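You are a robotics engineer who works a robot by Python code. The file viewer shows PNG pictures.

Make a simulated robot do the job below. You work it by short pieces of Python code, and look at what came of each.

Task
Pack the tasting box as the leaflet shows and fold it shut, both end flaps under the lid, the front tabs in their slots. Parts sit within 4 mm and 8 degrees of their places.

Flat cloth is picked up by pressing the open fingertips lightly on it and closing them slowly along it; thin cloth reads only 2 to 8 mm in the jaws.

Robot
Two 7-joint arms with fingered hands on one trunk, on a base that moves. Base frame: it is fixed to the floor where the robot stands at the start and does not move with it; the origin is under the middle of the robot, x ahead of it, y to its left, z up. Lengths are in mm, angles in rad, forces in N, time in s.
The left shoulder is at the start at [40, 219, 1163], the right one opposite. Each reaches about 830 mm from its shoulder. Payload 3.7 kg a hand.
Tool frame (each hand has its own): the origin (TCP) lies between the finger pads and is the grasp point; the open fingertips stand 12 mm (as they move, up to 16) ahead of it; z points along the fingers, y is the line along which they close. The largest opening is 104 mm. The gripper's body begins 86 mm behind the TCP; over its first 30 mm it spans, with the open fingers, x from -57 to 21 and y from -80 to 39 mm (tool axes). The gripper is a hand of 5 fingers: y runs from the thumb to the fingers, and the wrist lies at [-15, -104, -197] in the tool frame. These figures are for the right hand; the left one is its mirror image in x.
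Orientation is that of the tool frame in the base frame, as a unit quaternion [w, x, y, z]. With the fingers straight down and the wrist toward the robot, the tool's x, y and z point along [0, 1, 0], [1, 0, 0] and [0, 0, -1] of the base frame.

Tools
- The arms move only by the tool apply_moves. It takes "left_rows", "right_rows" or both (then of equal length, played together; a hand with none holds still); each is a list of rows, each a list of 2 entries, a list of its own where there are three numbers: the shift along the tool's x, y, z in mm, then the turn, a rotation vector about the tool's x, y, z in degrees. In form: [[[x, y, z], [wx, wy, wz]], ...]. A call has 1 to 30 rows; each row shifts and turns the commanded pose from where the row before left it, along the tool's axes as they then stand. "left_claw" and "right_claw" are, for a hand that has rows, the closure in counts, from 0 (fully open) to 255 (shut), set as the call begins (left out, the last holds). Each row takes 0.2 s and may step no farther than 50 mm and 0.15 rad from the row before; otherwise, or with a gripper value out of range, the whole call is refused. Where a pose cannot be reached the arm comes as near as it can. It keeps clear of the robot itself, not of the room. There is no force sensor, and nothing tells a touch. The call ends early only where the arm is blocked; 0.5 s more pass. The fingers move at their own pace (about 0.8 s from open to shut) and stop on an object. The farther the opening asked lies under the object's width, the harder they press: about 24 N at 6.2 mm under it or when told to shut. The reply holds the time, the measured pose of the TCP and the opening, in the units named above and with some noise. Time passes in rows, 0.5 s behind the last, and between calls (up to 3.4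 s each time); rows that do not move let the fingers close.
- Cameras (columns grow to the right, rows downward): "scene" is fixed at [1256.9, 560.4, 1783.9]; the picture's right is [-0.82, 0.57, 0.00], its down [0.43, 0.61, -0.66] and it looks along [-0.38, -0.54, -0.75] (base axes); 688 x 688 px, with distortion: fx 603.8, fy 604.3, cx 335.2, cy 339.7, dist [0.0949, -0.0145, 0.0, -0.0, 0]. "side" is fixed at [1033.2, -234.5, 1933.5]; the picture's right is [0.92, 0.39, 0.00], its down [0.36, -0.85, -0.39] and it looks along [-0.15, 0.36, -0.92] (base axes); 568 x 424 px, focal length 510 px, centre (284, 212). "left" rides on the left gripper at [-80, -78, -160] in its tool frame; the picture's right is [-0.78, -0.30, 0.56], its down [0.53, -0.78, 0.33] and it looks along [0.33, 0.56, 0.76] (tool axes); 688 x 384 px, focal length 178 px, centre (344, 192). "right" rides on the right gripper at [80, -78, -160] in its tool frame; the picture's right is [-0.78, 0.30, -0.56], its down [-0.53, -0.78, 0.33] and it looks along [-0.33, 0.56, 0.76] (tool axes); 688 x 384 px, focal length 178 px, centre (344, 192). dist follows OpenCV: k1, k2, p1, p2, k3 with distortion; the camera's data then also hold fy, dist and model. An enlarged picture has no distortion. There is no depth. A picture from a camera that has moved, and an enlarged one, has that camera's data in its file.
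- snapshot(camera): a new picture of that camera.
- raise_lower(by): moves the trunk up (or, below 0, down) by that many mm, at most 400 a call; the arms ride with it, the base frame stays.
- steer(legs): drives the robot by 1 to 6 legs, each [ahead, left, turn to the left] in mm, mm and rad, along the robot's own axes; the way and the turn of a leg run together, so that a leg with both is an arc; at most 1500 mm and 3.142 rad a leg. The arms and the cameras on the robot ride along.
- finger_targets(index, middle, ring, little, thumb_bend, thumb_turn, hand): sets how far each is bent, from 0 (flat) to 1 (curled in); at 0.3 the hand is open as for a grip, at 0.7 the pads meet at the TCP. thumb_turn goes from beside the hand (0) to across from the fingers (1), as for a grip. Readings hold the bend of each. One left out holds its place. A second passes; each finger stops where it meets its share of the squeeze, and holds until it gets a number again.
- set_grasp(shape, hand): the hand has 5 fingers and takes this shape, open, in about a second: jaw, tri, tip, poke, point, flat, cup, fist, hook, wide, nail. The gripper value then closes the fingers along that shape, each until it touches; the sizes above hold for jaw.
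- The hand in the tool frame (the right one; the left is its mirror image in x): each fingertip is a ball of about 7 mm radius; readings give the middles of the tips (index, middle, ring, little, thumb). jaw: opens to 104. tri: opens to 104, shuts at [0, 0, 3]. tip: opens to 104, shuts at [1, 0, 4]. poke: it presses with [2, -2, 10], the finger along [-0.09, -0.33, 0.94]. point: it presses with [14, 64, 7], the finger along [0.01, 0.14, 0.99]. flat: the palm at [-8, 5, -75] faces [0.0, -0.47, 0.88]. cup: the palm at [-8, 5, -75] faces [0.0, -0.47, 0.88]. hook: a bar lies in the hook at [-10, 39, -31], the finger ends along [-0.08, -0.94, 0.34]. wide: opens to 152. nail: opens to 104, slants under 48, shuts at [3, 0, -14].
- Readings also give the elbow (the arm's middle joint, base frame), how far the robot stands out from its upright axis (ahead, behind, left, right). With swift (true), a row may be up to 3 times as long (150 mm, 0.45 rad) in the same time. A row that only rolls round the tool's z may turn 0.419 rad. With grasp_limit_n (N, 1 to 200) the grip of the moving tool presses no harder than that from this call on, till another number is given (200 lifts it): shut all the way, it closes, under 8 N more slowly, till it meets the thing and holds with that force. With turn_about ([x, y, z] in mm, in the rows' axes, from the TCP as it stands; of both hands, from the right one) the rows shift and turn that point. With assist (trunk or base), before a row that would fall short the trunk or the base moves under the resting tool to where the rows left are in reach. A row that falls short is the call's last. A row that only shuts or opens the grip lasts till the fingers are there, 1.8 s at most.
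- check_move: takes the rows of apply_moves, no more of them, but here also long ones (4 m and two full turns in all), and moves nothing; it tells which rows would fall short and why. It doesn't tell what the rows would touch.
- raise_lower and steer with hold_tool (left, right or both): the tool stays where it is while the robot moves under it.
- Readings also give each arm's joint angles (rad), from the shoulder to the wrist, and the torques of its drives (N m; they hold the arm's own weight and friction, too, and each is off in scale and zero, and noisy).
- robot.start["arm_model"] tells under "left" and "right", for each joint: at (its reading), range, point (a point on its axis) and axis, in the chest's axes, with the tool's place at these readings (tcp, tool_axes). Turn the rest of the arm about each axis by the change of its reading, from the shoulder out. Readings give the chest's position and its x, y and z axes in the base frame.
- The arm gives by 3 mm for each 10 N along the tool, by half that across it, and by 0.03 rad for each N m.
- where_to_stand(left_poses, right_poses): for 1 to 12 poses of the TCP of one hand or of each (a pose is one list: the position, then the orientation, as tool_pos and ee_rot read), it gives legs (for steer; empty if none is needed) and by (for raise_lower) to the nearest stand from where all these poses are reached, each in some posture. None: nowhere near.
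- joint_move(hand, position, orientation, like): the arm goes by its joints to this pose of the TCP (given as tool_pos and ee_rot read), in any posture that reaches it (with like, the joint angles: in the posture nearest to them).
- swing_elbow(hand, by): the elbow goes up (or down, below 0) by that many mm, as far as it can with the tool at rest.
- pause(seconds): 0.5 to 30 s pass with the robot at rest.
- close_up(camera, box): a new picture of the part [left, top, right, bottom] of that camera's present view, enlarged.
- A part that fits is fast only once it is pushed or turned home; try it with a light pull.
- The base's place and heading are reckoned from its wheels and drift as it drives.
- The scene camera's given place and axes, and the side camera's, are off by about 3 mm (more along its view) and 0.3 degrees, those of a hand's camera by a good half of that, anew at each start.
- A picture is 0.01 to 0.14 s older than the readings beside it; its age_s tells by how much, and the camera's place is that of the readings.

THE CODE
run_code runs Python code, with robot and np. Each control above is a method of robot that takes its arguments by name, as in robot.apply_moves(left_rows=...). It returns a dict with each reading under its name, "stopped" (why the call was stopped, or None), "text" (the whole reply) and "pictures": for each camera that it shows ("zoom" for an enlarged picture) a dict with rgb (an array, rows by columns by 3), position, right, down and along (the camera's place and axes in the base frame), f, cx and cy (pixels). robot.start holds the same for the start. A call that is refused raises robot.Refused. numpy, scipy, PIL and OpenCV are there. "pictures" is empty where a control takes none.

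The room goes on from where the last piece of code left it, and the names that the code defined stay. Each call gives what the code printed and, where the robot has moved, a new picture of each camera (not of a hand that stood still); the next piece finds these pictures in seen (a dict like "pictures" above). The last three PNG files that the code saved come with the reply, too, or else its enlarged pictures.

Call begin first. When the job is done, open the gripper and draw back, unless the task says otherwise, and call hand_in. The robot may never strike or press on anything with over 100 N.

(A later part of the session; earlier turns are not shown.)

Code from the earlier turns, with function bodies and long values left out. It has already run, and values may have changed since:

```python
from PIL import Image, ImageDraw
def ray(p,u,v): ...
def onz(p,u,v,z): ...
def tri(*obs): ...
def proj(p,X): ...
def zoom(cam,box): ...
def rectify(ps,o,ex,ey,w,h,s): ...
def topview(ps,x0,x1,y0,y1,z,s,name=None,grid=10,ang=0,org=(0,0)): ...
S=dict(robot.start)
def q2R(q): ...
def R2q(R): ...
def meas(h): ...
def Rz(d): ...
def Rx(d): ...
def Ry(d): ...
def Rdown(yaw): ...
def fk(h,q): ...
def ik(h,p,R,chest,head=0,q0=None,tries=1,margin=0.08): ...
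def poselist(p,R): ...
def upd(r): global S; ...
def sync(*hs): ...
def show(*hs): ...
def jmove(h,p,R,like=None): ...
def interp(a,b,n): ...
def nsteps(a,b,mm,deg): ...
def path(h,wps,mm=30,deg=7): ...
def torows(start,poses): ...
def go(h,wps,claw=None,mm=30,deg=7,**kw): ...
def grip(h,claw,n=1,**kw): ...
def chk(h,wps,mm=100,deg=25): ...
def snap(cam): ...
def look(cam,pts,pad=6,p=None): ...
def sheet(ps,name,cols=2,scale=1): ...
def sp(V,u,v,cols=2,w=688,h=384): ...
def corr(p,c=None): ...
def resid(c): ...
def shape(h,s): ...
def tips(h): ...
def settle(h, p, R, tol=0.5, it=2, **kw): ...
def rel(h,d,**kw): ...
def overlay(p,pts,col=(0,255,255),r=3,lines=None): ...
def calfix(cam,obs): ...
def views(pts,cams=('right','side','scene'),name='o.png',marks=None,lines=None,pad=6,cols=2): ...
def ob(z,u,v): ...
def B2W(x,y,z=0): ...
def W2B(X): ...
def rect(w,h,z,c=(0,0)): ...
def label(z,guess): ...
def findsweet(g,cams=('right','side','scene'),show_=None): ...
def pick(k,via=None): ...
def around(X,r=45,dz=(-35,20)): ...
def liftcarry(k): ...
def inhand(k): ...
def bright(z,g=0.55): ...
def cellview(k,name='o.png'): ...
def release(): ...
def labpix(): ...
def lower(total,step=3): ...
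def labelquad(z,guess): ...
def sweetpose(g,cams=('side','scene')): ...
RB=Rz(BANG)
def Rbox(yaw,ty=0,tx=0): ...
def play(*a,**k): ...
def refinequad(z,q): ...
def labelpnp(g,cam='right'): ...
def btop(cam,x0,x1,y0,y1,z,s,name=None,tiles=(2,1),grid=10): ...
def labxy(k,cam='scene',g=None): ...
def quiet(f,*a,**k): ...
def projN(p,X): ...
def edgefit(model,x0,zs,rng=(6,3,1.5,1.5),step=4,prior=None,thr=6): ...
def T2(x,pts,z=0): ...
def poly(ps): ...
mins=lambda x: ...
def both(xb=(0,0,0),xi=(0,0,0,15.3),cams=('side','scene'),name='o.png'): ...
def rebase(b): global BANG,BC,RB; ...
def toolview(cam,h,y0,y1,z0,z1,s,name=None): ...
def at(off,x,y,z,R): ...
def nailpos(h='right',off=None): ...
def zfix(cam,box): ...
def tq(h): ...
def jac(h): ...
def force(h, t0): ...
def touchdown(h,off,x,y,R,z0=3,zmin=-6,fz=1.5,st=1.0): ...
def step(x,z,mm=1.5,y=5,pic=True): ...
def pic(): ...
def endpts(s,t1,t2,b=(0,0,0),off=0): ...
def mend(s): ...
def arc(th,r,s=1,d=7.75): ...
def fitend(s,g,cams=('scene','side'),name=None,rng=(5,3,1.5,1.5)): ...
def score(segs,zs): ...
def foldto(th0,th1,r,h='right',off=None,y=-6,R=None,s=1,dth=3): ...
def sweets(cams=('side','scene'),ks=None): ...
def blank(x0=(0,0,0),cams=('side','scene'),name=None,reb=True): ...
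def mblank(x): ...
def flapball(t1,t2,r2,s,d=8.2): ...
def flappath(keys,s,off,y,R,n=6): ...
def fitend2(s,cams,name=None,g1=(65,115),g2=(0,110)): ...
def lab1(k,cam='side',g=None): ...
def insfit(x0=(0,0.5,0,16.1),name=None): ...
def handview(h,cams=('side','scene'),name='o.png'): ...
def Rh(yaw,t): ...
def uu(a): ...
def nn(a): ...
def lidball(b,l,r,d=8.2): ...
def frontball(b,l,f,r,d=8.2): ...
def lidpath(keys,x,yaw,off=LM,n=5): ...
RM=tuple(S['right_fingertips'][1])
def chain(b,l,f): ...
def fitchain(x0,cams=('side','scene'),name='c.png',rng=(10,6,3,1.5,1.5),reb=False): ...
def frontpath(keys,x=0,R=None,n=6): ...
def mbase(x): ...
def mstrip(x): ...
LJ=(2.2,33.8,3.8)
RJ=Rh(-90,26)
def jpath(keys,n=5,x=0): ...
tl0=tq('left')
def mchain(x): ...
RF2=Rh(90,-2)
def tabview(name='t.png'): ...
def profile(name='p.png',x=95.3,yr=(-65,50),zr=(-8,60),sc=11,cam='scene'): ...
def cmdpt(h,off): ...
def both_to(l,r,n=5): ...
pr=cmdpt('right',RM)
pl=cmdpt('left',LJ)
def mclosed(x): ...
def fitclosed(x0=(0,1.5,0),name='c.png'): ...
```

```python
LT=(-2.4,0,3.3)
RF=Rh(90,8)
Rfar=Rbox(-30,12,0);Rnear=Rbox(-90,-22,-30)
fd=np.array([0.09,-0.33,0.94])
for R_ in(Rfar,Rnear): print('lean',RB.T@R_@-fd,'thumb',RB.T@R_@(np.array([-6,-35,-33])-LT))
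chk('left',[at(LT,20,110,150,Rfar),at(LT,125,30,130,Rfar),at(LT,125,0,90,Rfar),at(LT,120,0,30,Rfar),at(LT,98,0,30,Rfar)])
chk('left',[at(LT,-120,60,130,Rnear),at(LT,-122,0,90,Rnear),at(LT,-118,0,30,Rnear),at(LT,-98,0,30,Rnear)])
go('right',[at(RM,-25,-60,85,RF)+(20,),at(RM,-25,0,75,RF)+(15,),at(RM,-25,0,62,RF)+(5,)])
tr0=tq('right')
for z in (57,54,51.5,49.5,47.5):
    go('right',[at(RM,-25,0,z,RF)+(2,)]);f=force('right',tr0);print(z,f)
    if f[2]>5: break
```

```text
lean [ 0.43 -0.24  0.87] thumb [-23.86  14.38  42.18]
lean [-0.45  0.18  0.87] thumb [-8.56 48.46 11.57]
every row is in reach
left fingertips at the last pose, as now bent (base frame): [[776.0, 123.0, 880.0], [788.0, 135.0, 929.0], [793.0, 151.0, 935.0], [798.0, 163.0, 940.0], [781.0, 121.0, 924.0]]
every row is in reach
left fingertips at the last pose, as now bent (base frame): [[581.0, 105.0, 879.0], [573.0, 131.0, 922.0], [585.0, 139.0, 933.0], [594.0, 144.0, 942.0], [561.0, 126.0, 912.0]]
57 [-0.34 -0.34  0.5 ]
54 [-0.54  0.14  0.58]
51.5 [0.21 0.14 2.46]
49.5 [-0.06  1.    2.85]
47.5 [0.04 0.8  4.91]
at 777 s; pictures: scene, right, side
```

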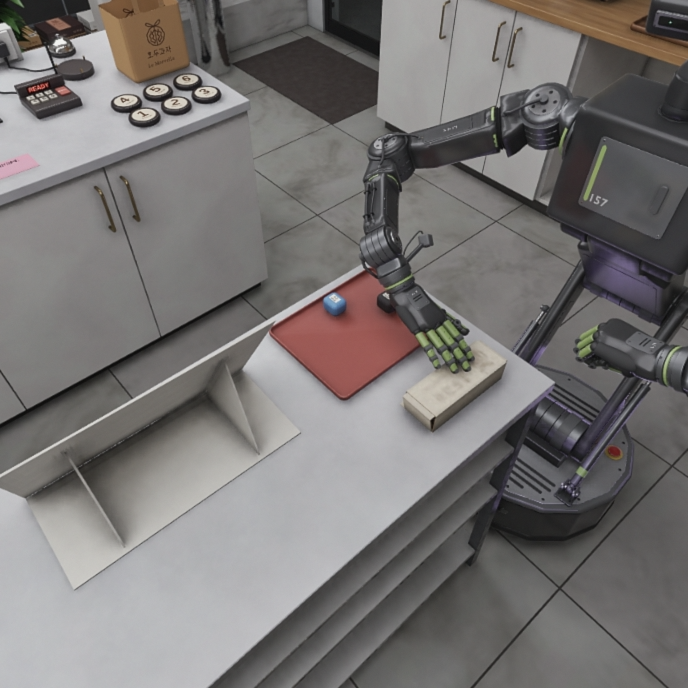

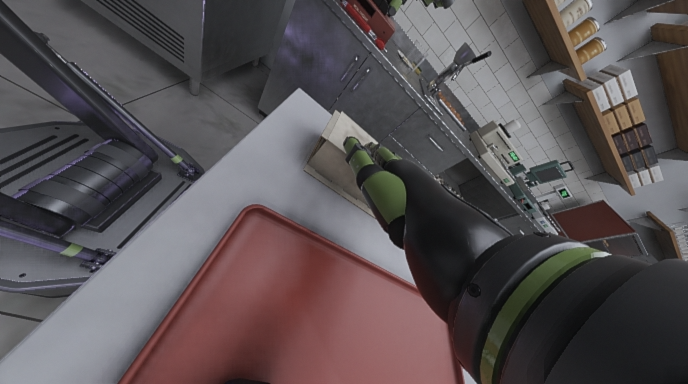

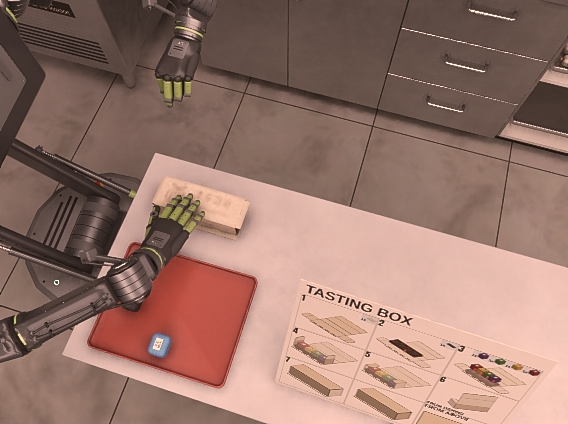

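```python
go('left',[at(LT,20,110,160,Rfar)+(30,),at(LT,125,30,130,Rfar)+(30,),at(LT,125,0,90,Rfar)+(20,),at(LT,122,0,30,Rfar)+(12,)])
tl0=tq('left')
go('left',[at(LT,113,0,28,Rfar)+(3,)])
foldto(77,96,30,'left',LT,0,Rfar,1,dth=3)
print(nailpos('left',LT),force('left',tl0),force('right',tr0))
V=views([B2W(x,y,z) for x in(70,120) for y in(-48,45) for z in(0,60)],cams=('left','side','scene'),lines=[[B2W(95.3+47.4*np.cos(np.radians(a))*k+.75,y,-.75+47.4*k*np.sin(np.radians(a))) for k,y in[(0,-34),(1,-34),(1,34),(0,34)]] for a in(95,)])
```

```text
[101.75  -2.08  27.  ] [ 3.24  0.43 -0.24] [-0.87  0.22  7.71]
at 785 s; pictures: scene, right, left, side, o.png
```

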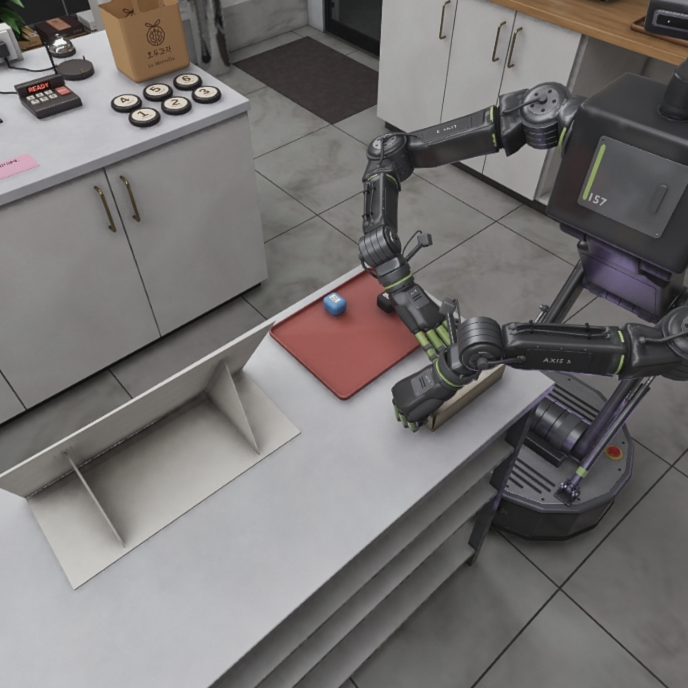

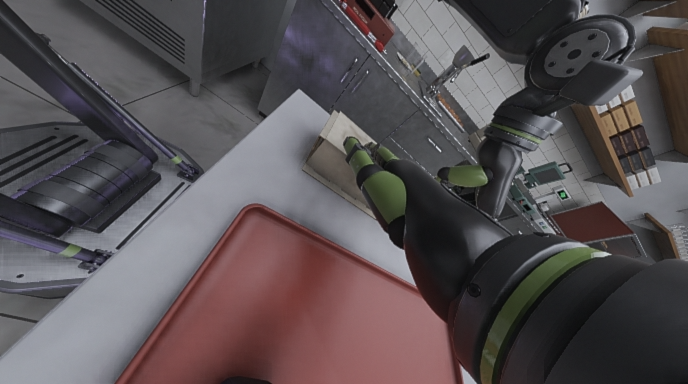

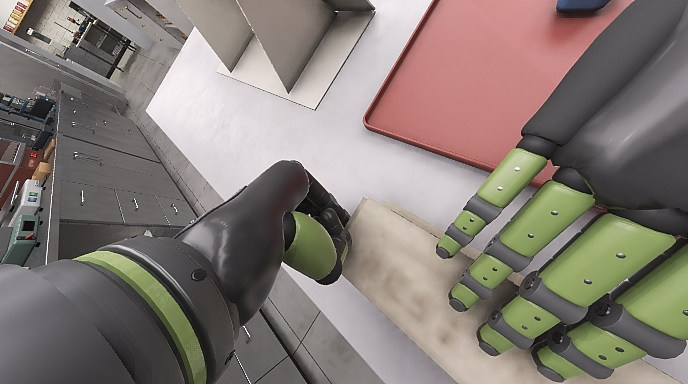

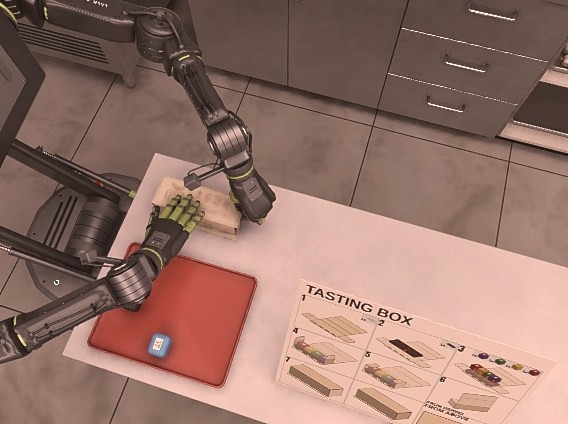

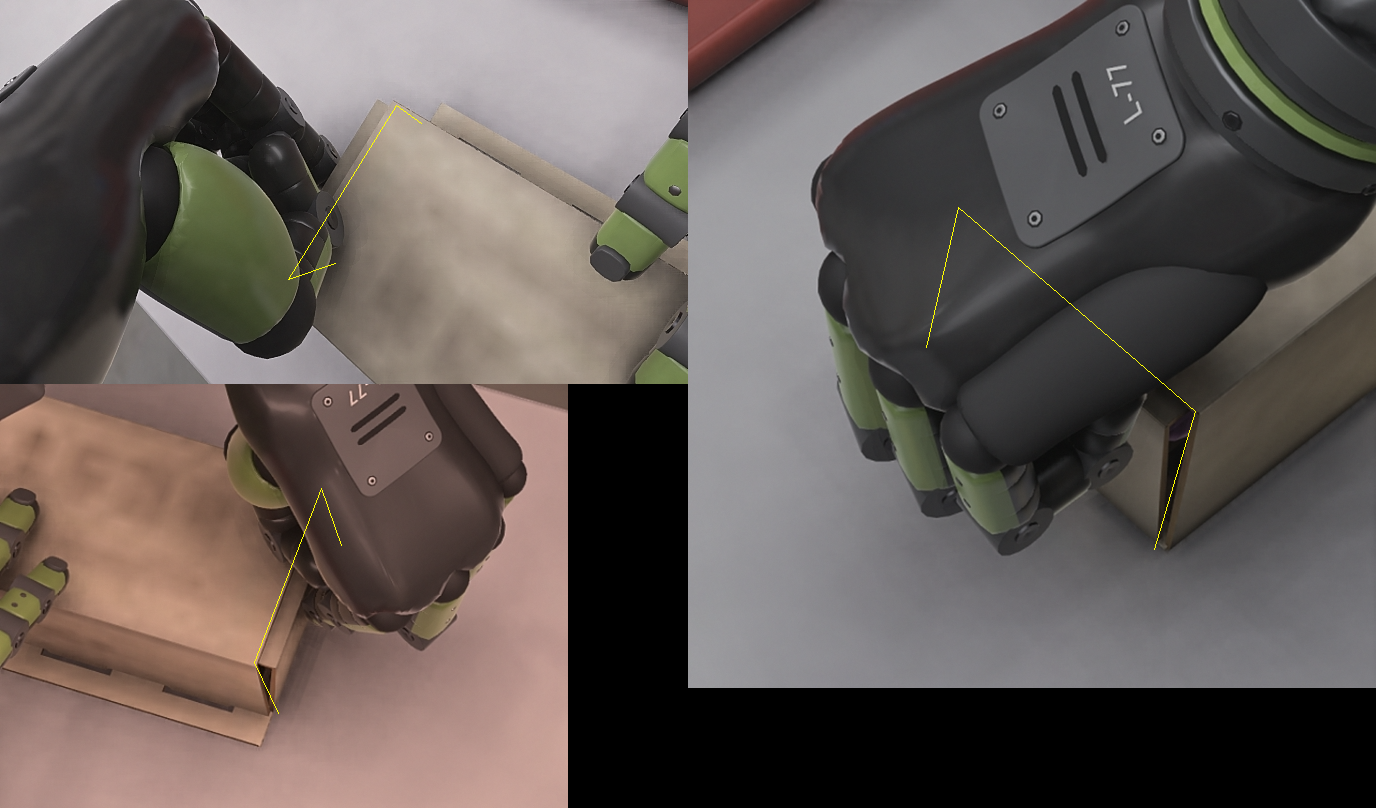

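```python
go('left',[at(LT,120,0,29,Rfar)+(3,),at(LT,125,0,90,Rfar)+(15,),at(LT,110,60,140,Rfar)+(25,),at(LT,-60,170,190,Rfar)+(35,)])
fitclosed((-1.5,0,0))
```

```text
[-1.48  0.08 -0.22] 0.9
box frame [676.72 114.13 852.  ] 5.335245467042383
walls near, far (0.86, array([81.76, 84.  ]))
at 790 s; pictures: scene, left, side, c.png
```

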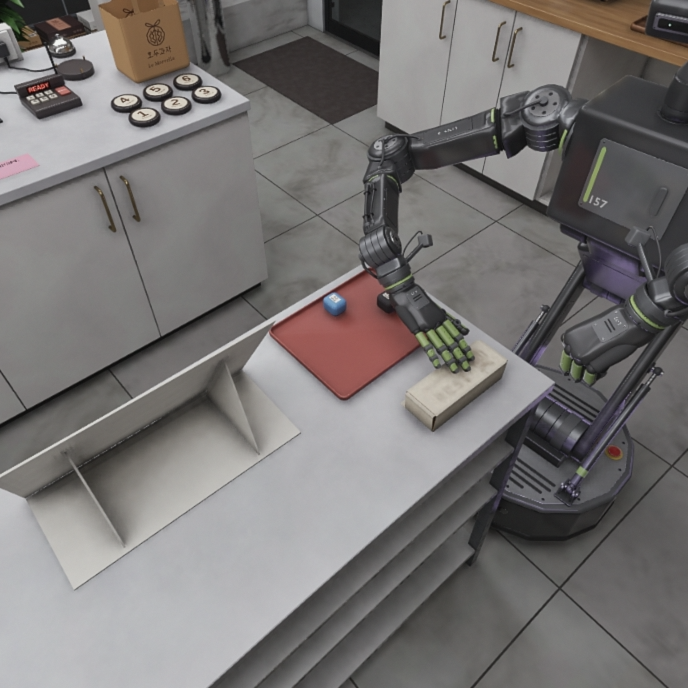

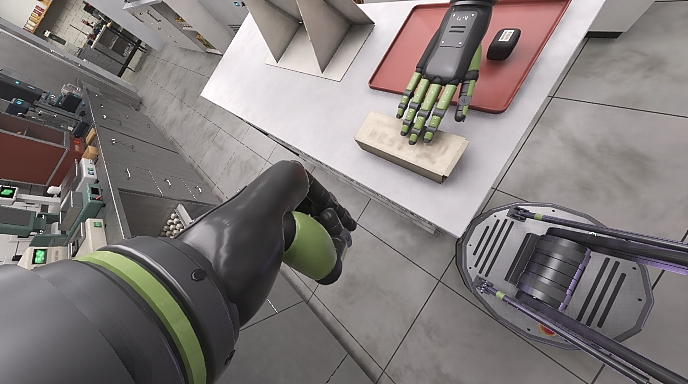

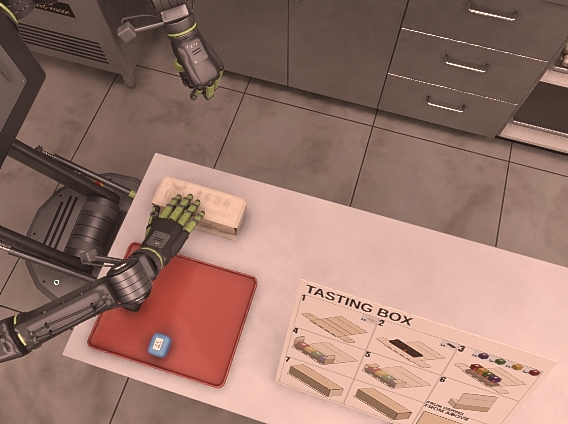

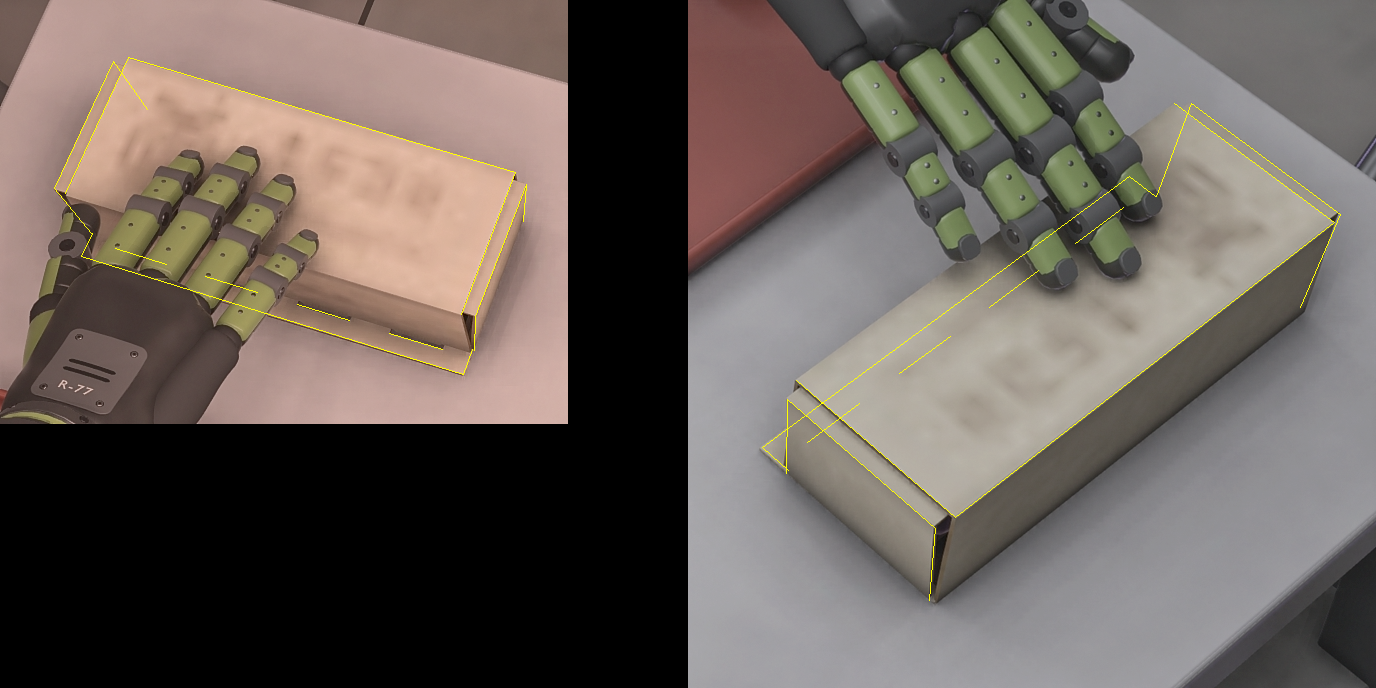

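```python
go('left',[at(LT,20,110,160,Rfar)+(30,),at(LT,125,30,130,Rfar)+(30,),at(LT,122,0,90,Rfar)+(20,),at(LT,118,0,40,Rfar)+(12,)])
tl0=tq('left')
go('left',[at(LT,109,0,40,Rfar)+(3,),at(LT,99,0,41,Rfar)+(1.5,)])
print(nailpos('left',LT),force('left',tl0),force('right',tr0),S['left_fingertips'][0])
go('left',[at(LT,118,0,41,Rfar)+(3,),at(LT,125,0,90,Rfar)+(15,),at(LT,110,60,140,Rfar)+(25,),at(LT,-60,170,190,Rfar)+(35,)])
fitclosed((-0.5,0,0))
```

```text
[100.54  -0.52  39.51] [ 2.86 -0.87 -0.62] [-0.13  2.37  6.51] [-2.1, 0.3, 1.8]
[-0.18  0.19  0.15] 0.91
box frame [676.52 114.29 852.  ] 5.48095370515607
walls near, far (0.78, array([81.92, 79.9 ]))
at 802 s; pictures: scene, side, c.png
```

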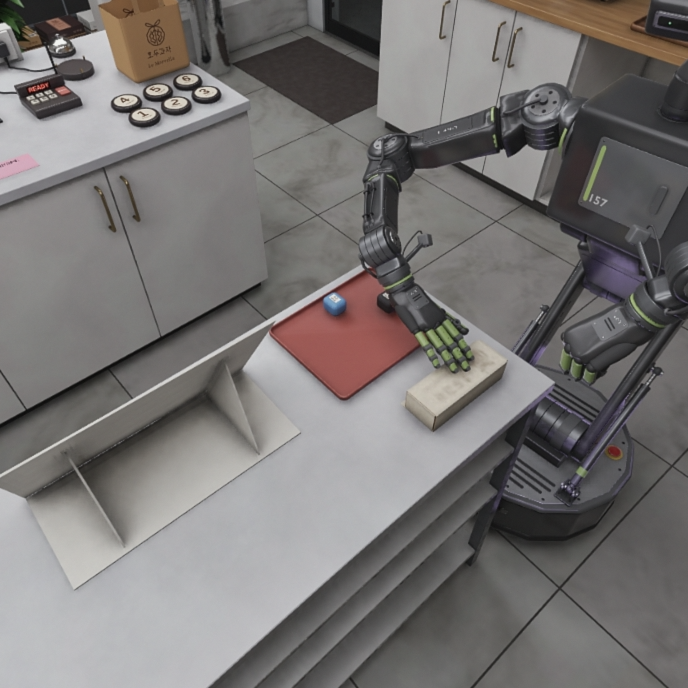

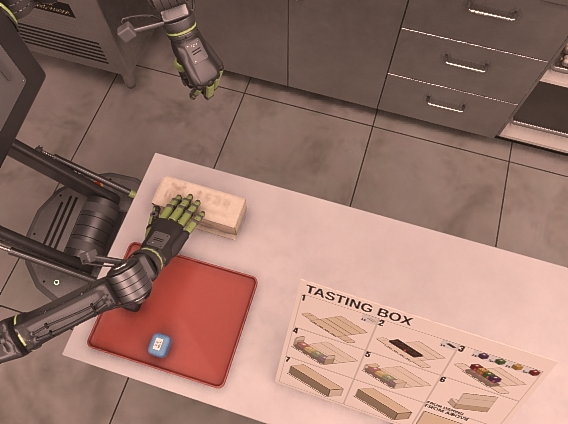

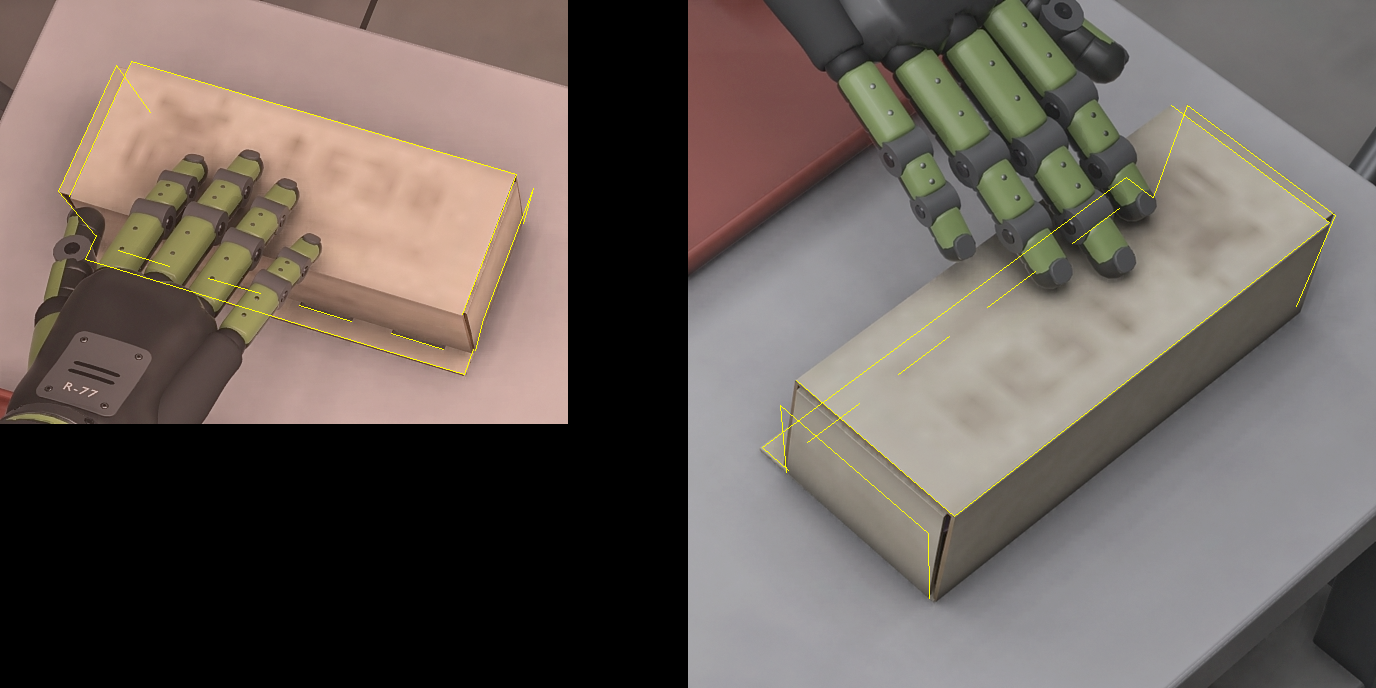

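```python
go('left',[at(LT,-120,80,140,Rnear)+(30,),at(LT,-122,6,90,Rnear)+(20,),at(LT,-119,6,40,Rnear)+(12,)])
tl0=tq('left')
go('left',[at(LT,-111,6,40,Rnear)+(3,),at(LT,-100.5,6,41,Rnear)+(1.5,)])
print(nailpos('left',LT),force('left',tl0),force('right',tr0),S['left_fingertips'][0])
go('left',[at(LT,-118,6,41,Rnear)+(3,),at(LT,-122,6,90,Rnear)+(15,),at(LT,-120,150,160,Rnear)+(30,)])
def fitclosed(x0=(0,0,0),name='c.png'):
    zs=[look(c,[B2W(x,y,z) for x in(-112,112) for y in(-50,45) for z in(0,52)],2) for c in('side','scene')]
    b,e=edgefit(mclosed,x0,zs,rng=(2.5,1.5,1));print(b,e);rebase(b)
fitclosed()
def ends(name='e.png'):
    zz=[look(c,[B2W(s*x,y,z) for x in(80,110) for y in(-48,42) for z in(0,52)],1) for s in(-1,1) for c in('side','scene')]
    O=Image.new('RGB',(1376,1112))
    for z,p in zip(zz,[(0,0),(0,424),(688,0),(688,424)]): O.paste(Image.fromarray(bright(z,.8)['rgb']),p)
    O.save(name)
ends()
```

```text
[-100.95    4.73   39.95] [-3.22  1.58 -1.09] [0.75 0.98 6.64] [-1.9, 0.8, 2.6]
[ 0.81  0.26 -0.05] 0.9
box frame [677.31 114.63 852.  ] 5.427360948120023
at 813 s; pictures: scene, right, left, side, e.png
```

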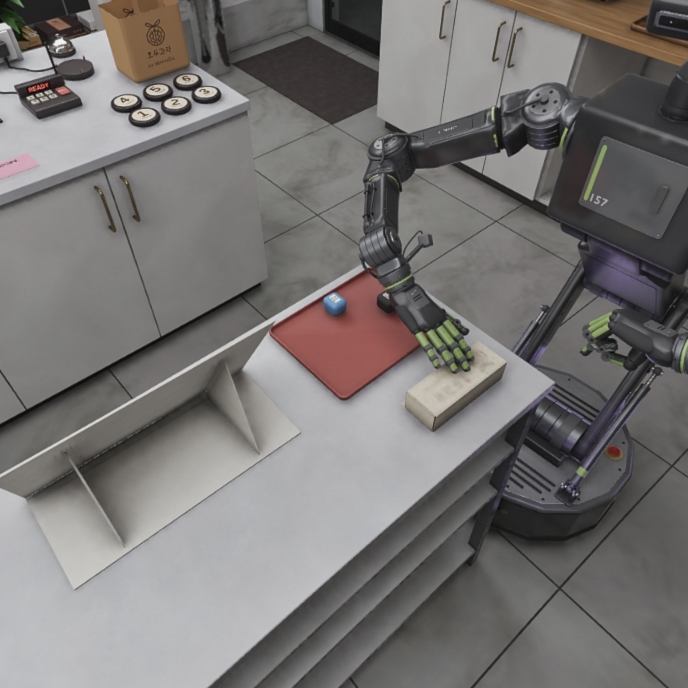

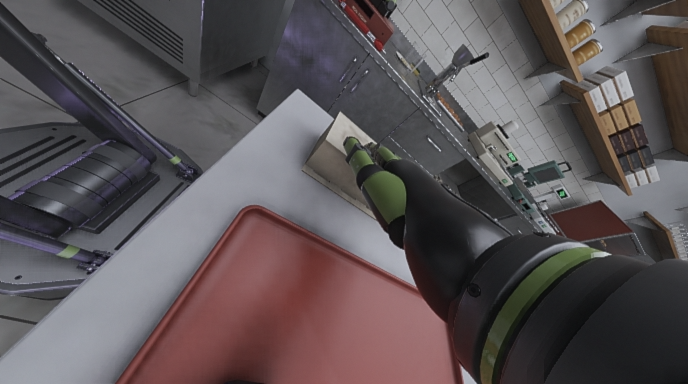

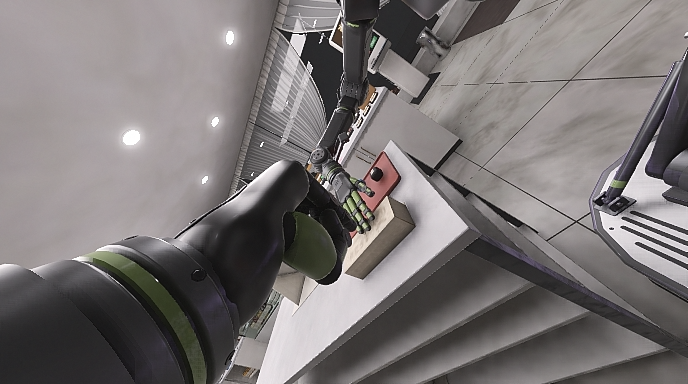

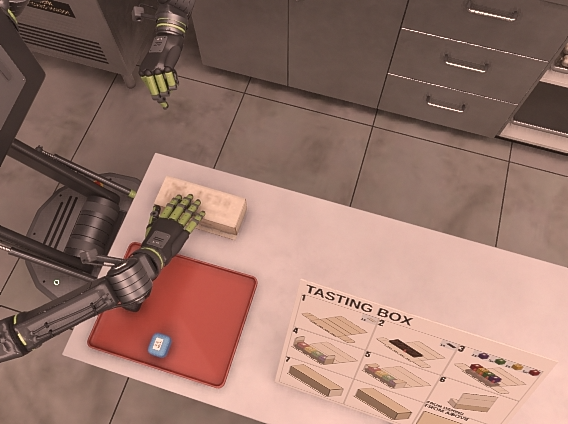

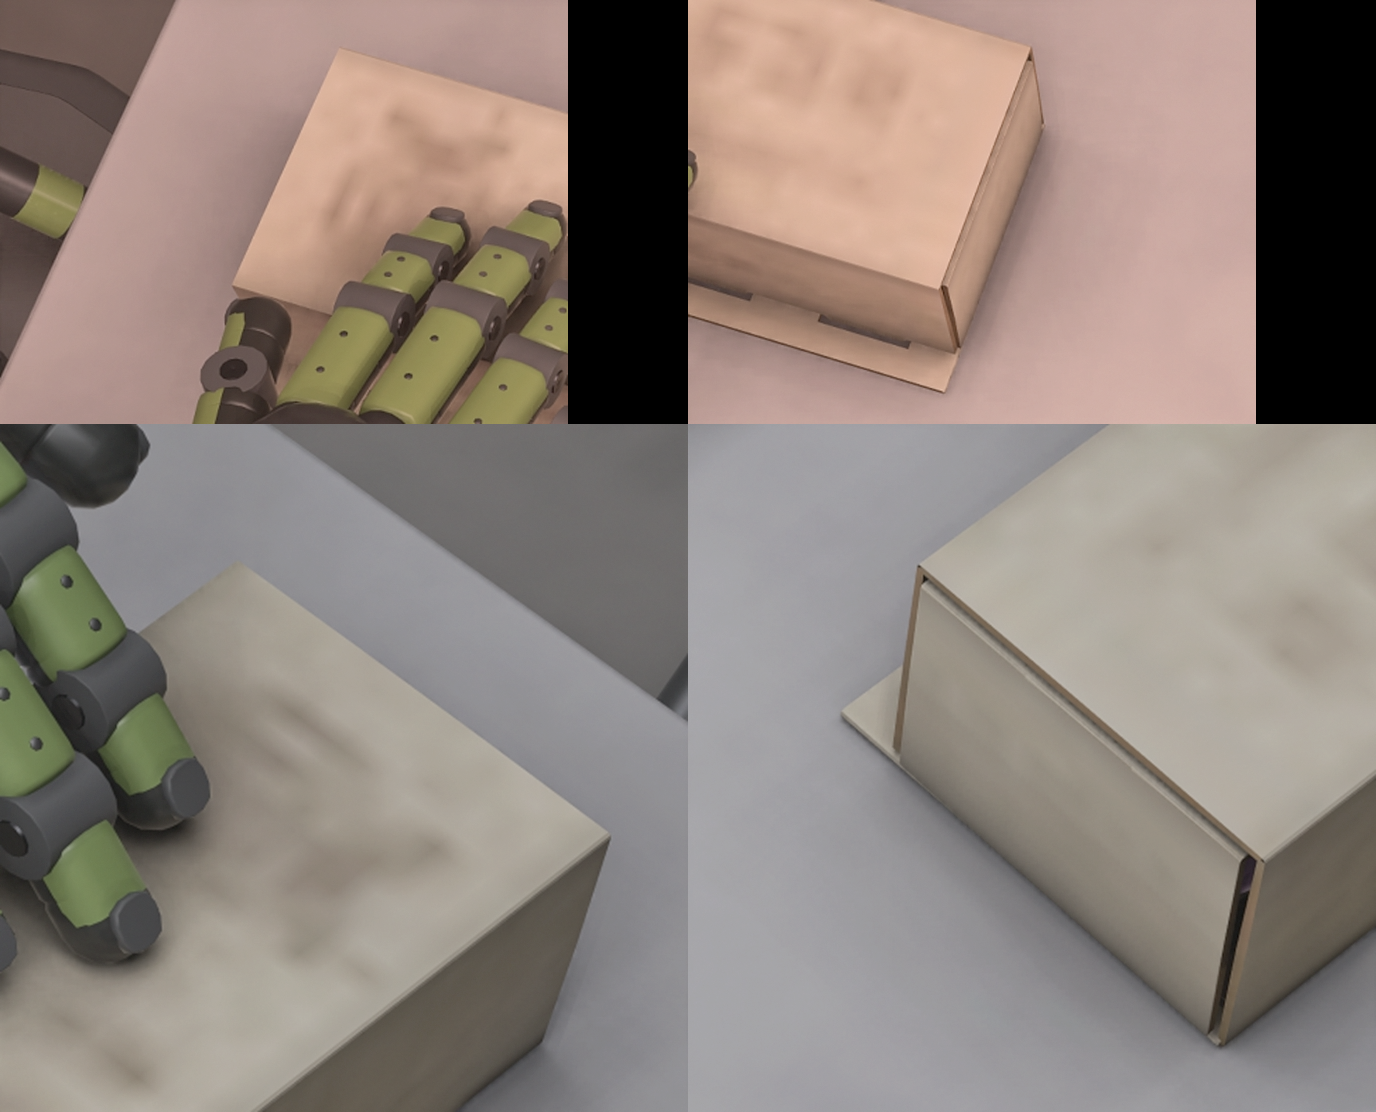

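```python
go('right',[at(RM,-25,0,60,RF)+(2.5,),at(RM,-25,-20,85,RF)+(12,),at(RM,-10,-120,90,RF)+(20,)])
upd(robot.pause(seconds=30))
fitclosed();profile()
zz=[look('left',[B2W(x,y,z) for x in(-105,-85) for y in(-48,42) for z in(0,52)],1),look('right',[B2W(x,y,z) for x in(-105,0) for y in(-48,-30) for z in(0,52)],1),
    look('side',[B2W(x,y,z) for x in(-100,0) for y in(-48,-30) for z in(0,15)],1),look('side',[B2W(x,y,z) for x in(0,100) for y in(-48,-30) for z in(0,15)],1)]
sheet([bright(z,.75) for z in zz],'e.png')
```

```text
[-0.08 -0.18  0.15] 0.97
box frame [677.25 114.44 852.  ] 5.577236920207264
at 847 s; pictures: scene, right, side, p.png, e.png
```

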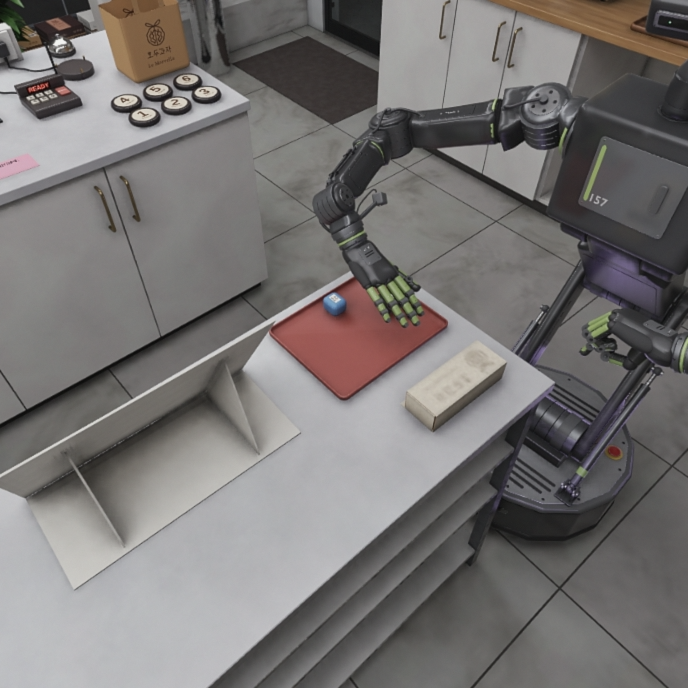

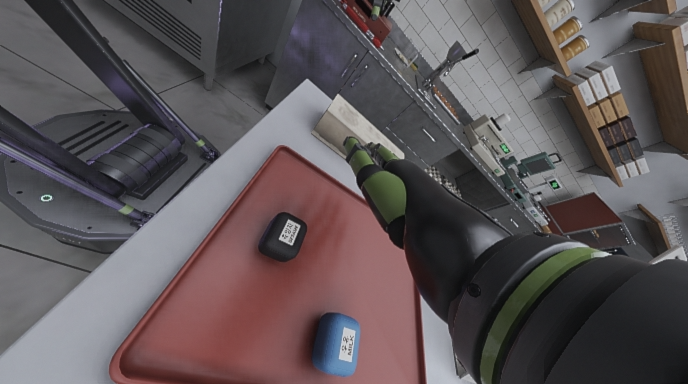

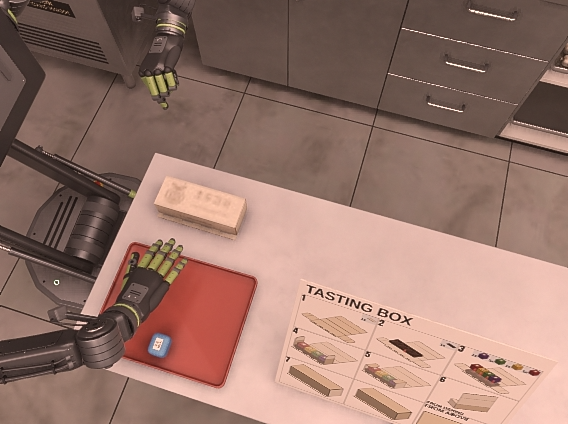

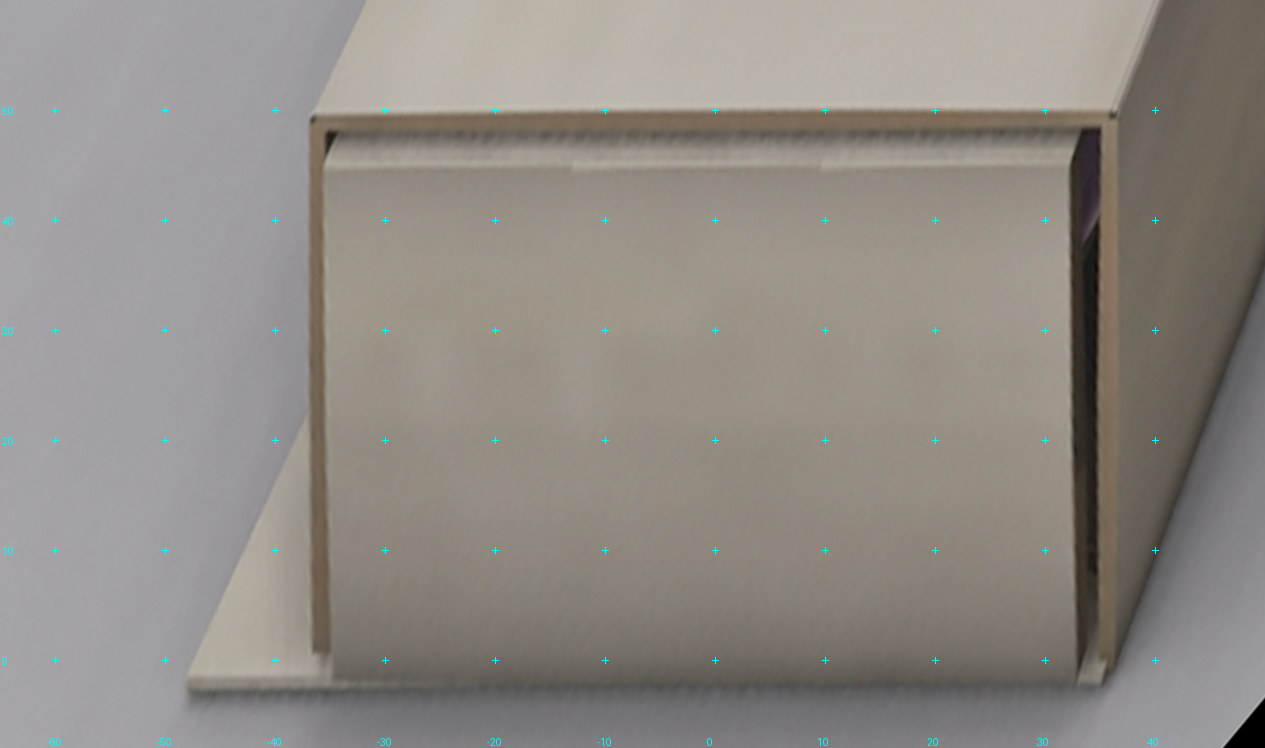

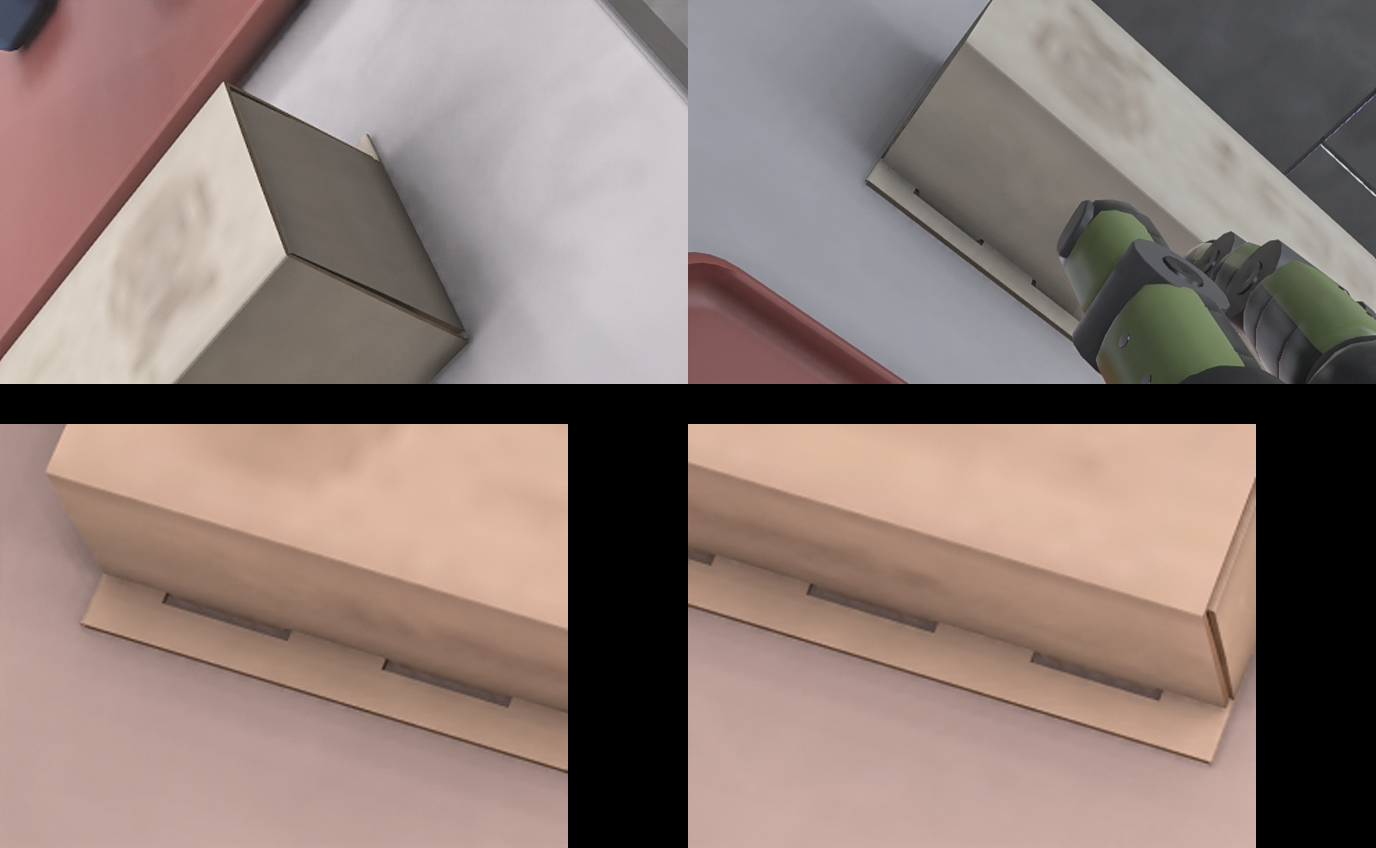

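```python
show('left');show('right')
out=[]
for xh,cs in ((45,(-69,-23)),(135,(23,69))):
    R_=Rh(90,8) if xh<100 else Rh(72,8)
    go('right',[at(RM,xh,-85,95,R_)+(25,)])
    for c in cs:
        out.append(bright(look('right',[B2W(c+a,y,z) for a in(-20,20) for y in(-48,-34) for z in(-2,10)],0),.6))
sheet(out,'t.png')
```

```text
left [ 545.7  252.2 1013. ] err [ 2.  -1.7 -2.5] [ 0.   0.1 -0.3] w 0.0 q [0.841, 1.148, -0.82, 2.086, 2.234, -0.878, -1.356] el [250.5, 590.9, 1077.2]
right [ 679.6 -107.7  908.2] err [2.5 0.8 0.4] [ 0.3  0.2 -0.1] w 96.2 q [0.976, 1.086, -0.984, 1.578, 2.023, -1.269, -1.178] el [450.8, -384.4, 1081.3]
at 849 s; pictures: scene, right, side, t.png
```

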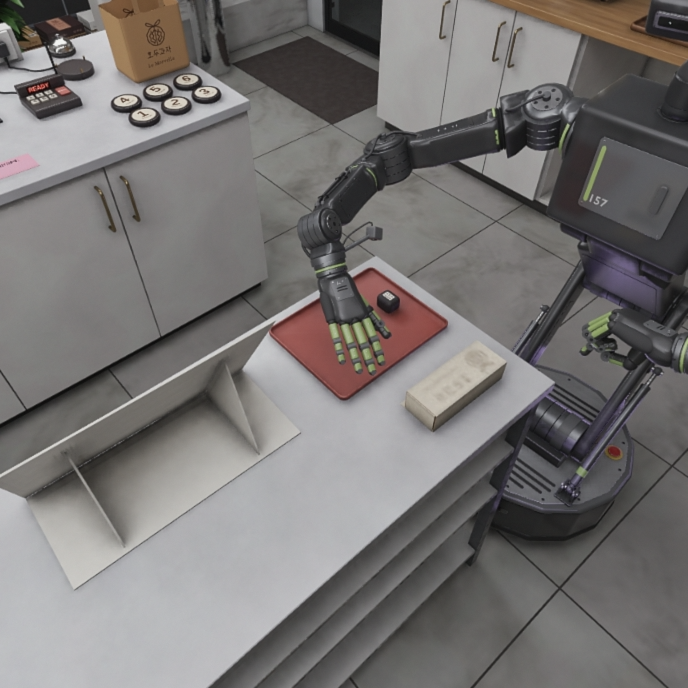

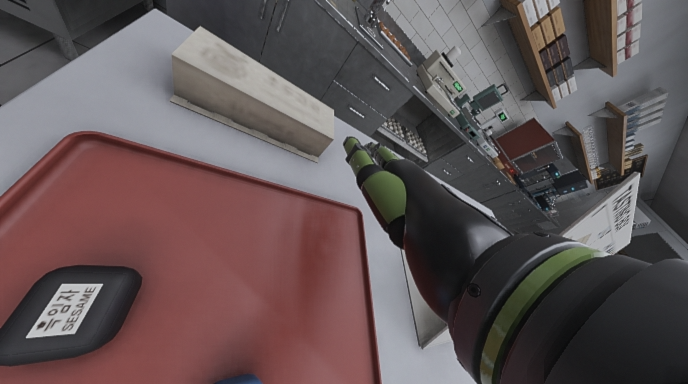

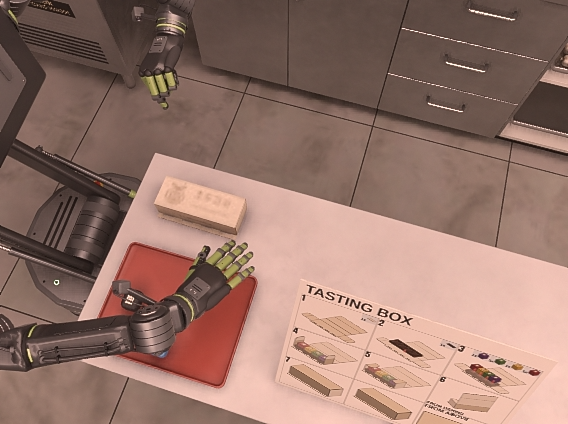

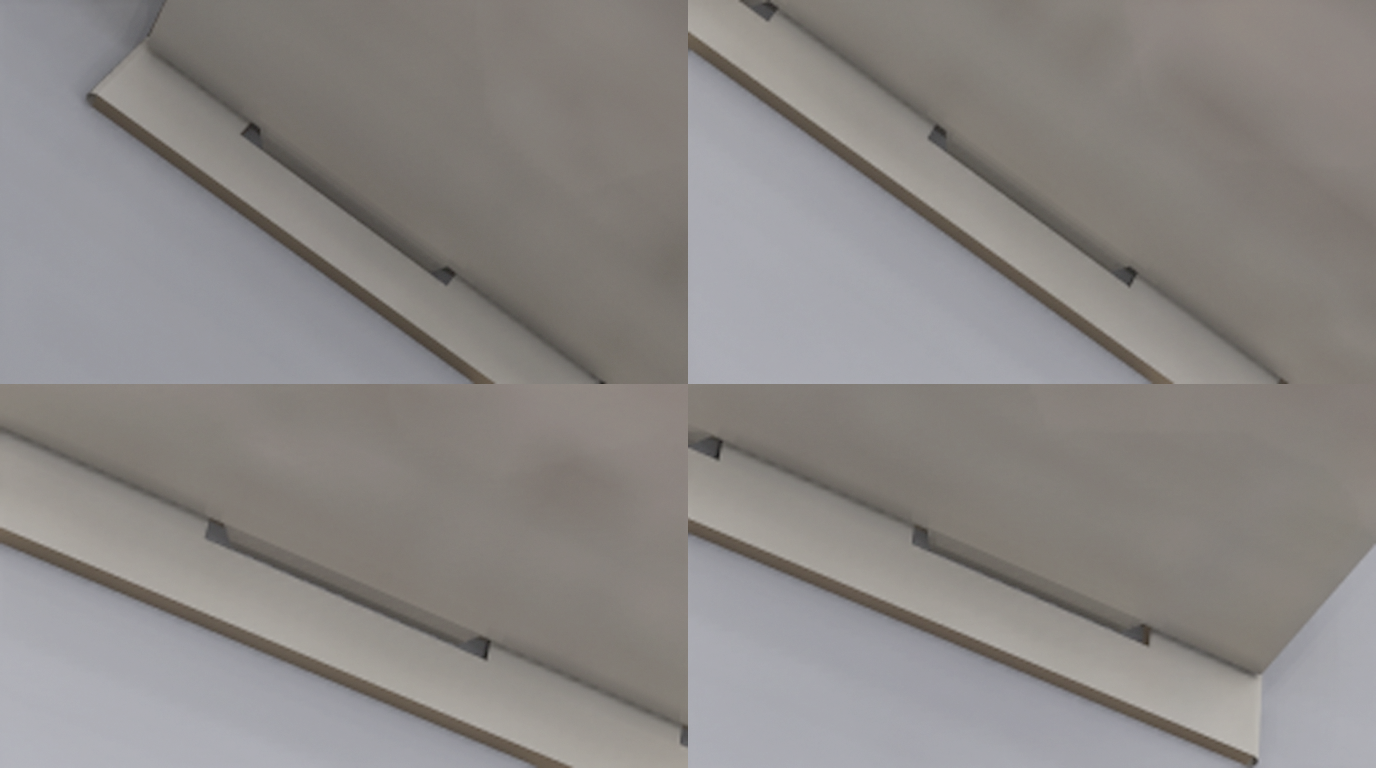

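```python
go('right',[at(RM,60,-120,170,Rh(80,8))+(25,),at(RM,-40,-170,250,Rh(80,12))+(30,)])
go('left',[at(LT,-110,220,220,Rbox(-80,0,-25))+(30,)])
shape('right','jaw');shape('left','jaw');grip('right',0,n=3);grip('left',0,n=3)
upd(robot.pause(seconds=5));show('left');show('right')
fitclosed()
V=views([B2W(x,y,z) for x in(-112,112) for y in(-50,45) for z in(0,52)],cams=('side','scene'))
```

```text
left [ 549.8  322.7 1072.4] err [ 1.2 -2.  -2.4] [-0.   0.3  0. ] w 100.7 q [1.105, 1.155, -0.827, 1.841, 2.318, -1.23, -0.841] el [271.1, 594.4, 1112.4]
right [ 635.  -155.9 1060. ] err [ 0.2  1.  -0.7] [ 0.3 -0.1 -0.2] w 96.3 q [1.117, 1.382, -0.824, 1.796, 2.232, -1.339, -0.908] el [388.4, -429.3, 1142.0]
[ 0.04  0.03 -0.01] 0.98
box frame [677.28 114.47 852.  ] 5.56704386752548
at 866 s; pictures: scene, right, left, side, o.png
```

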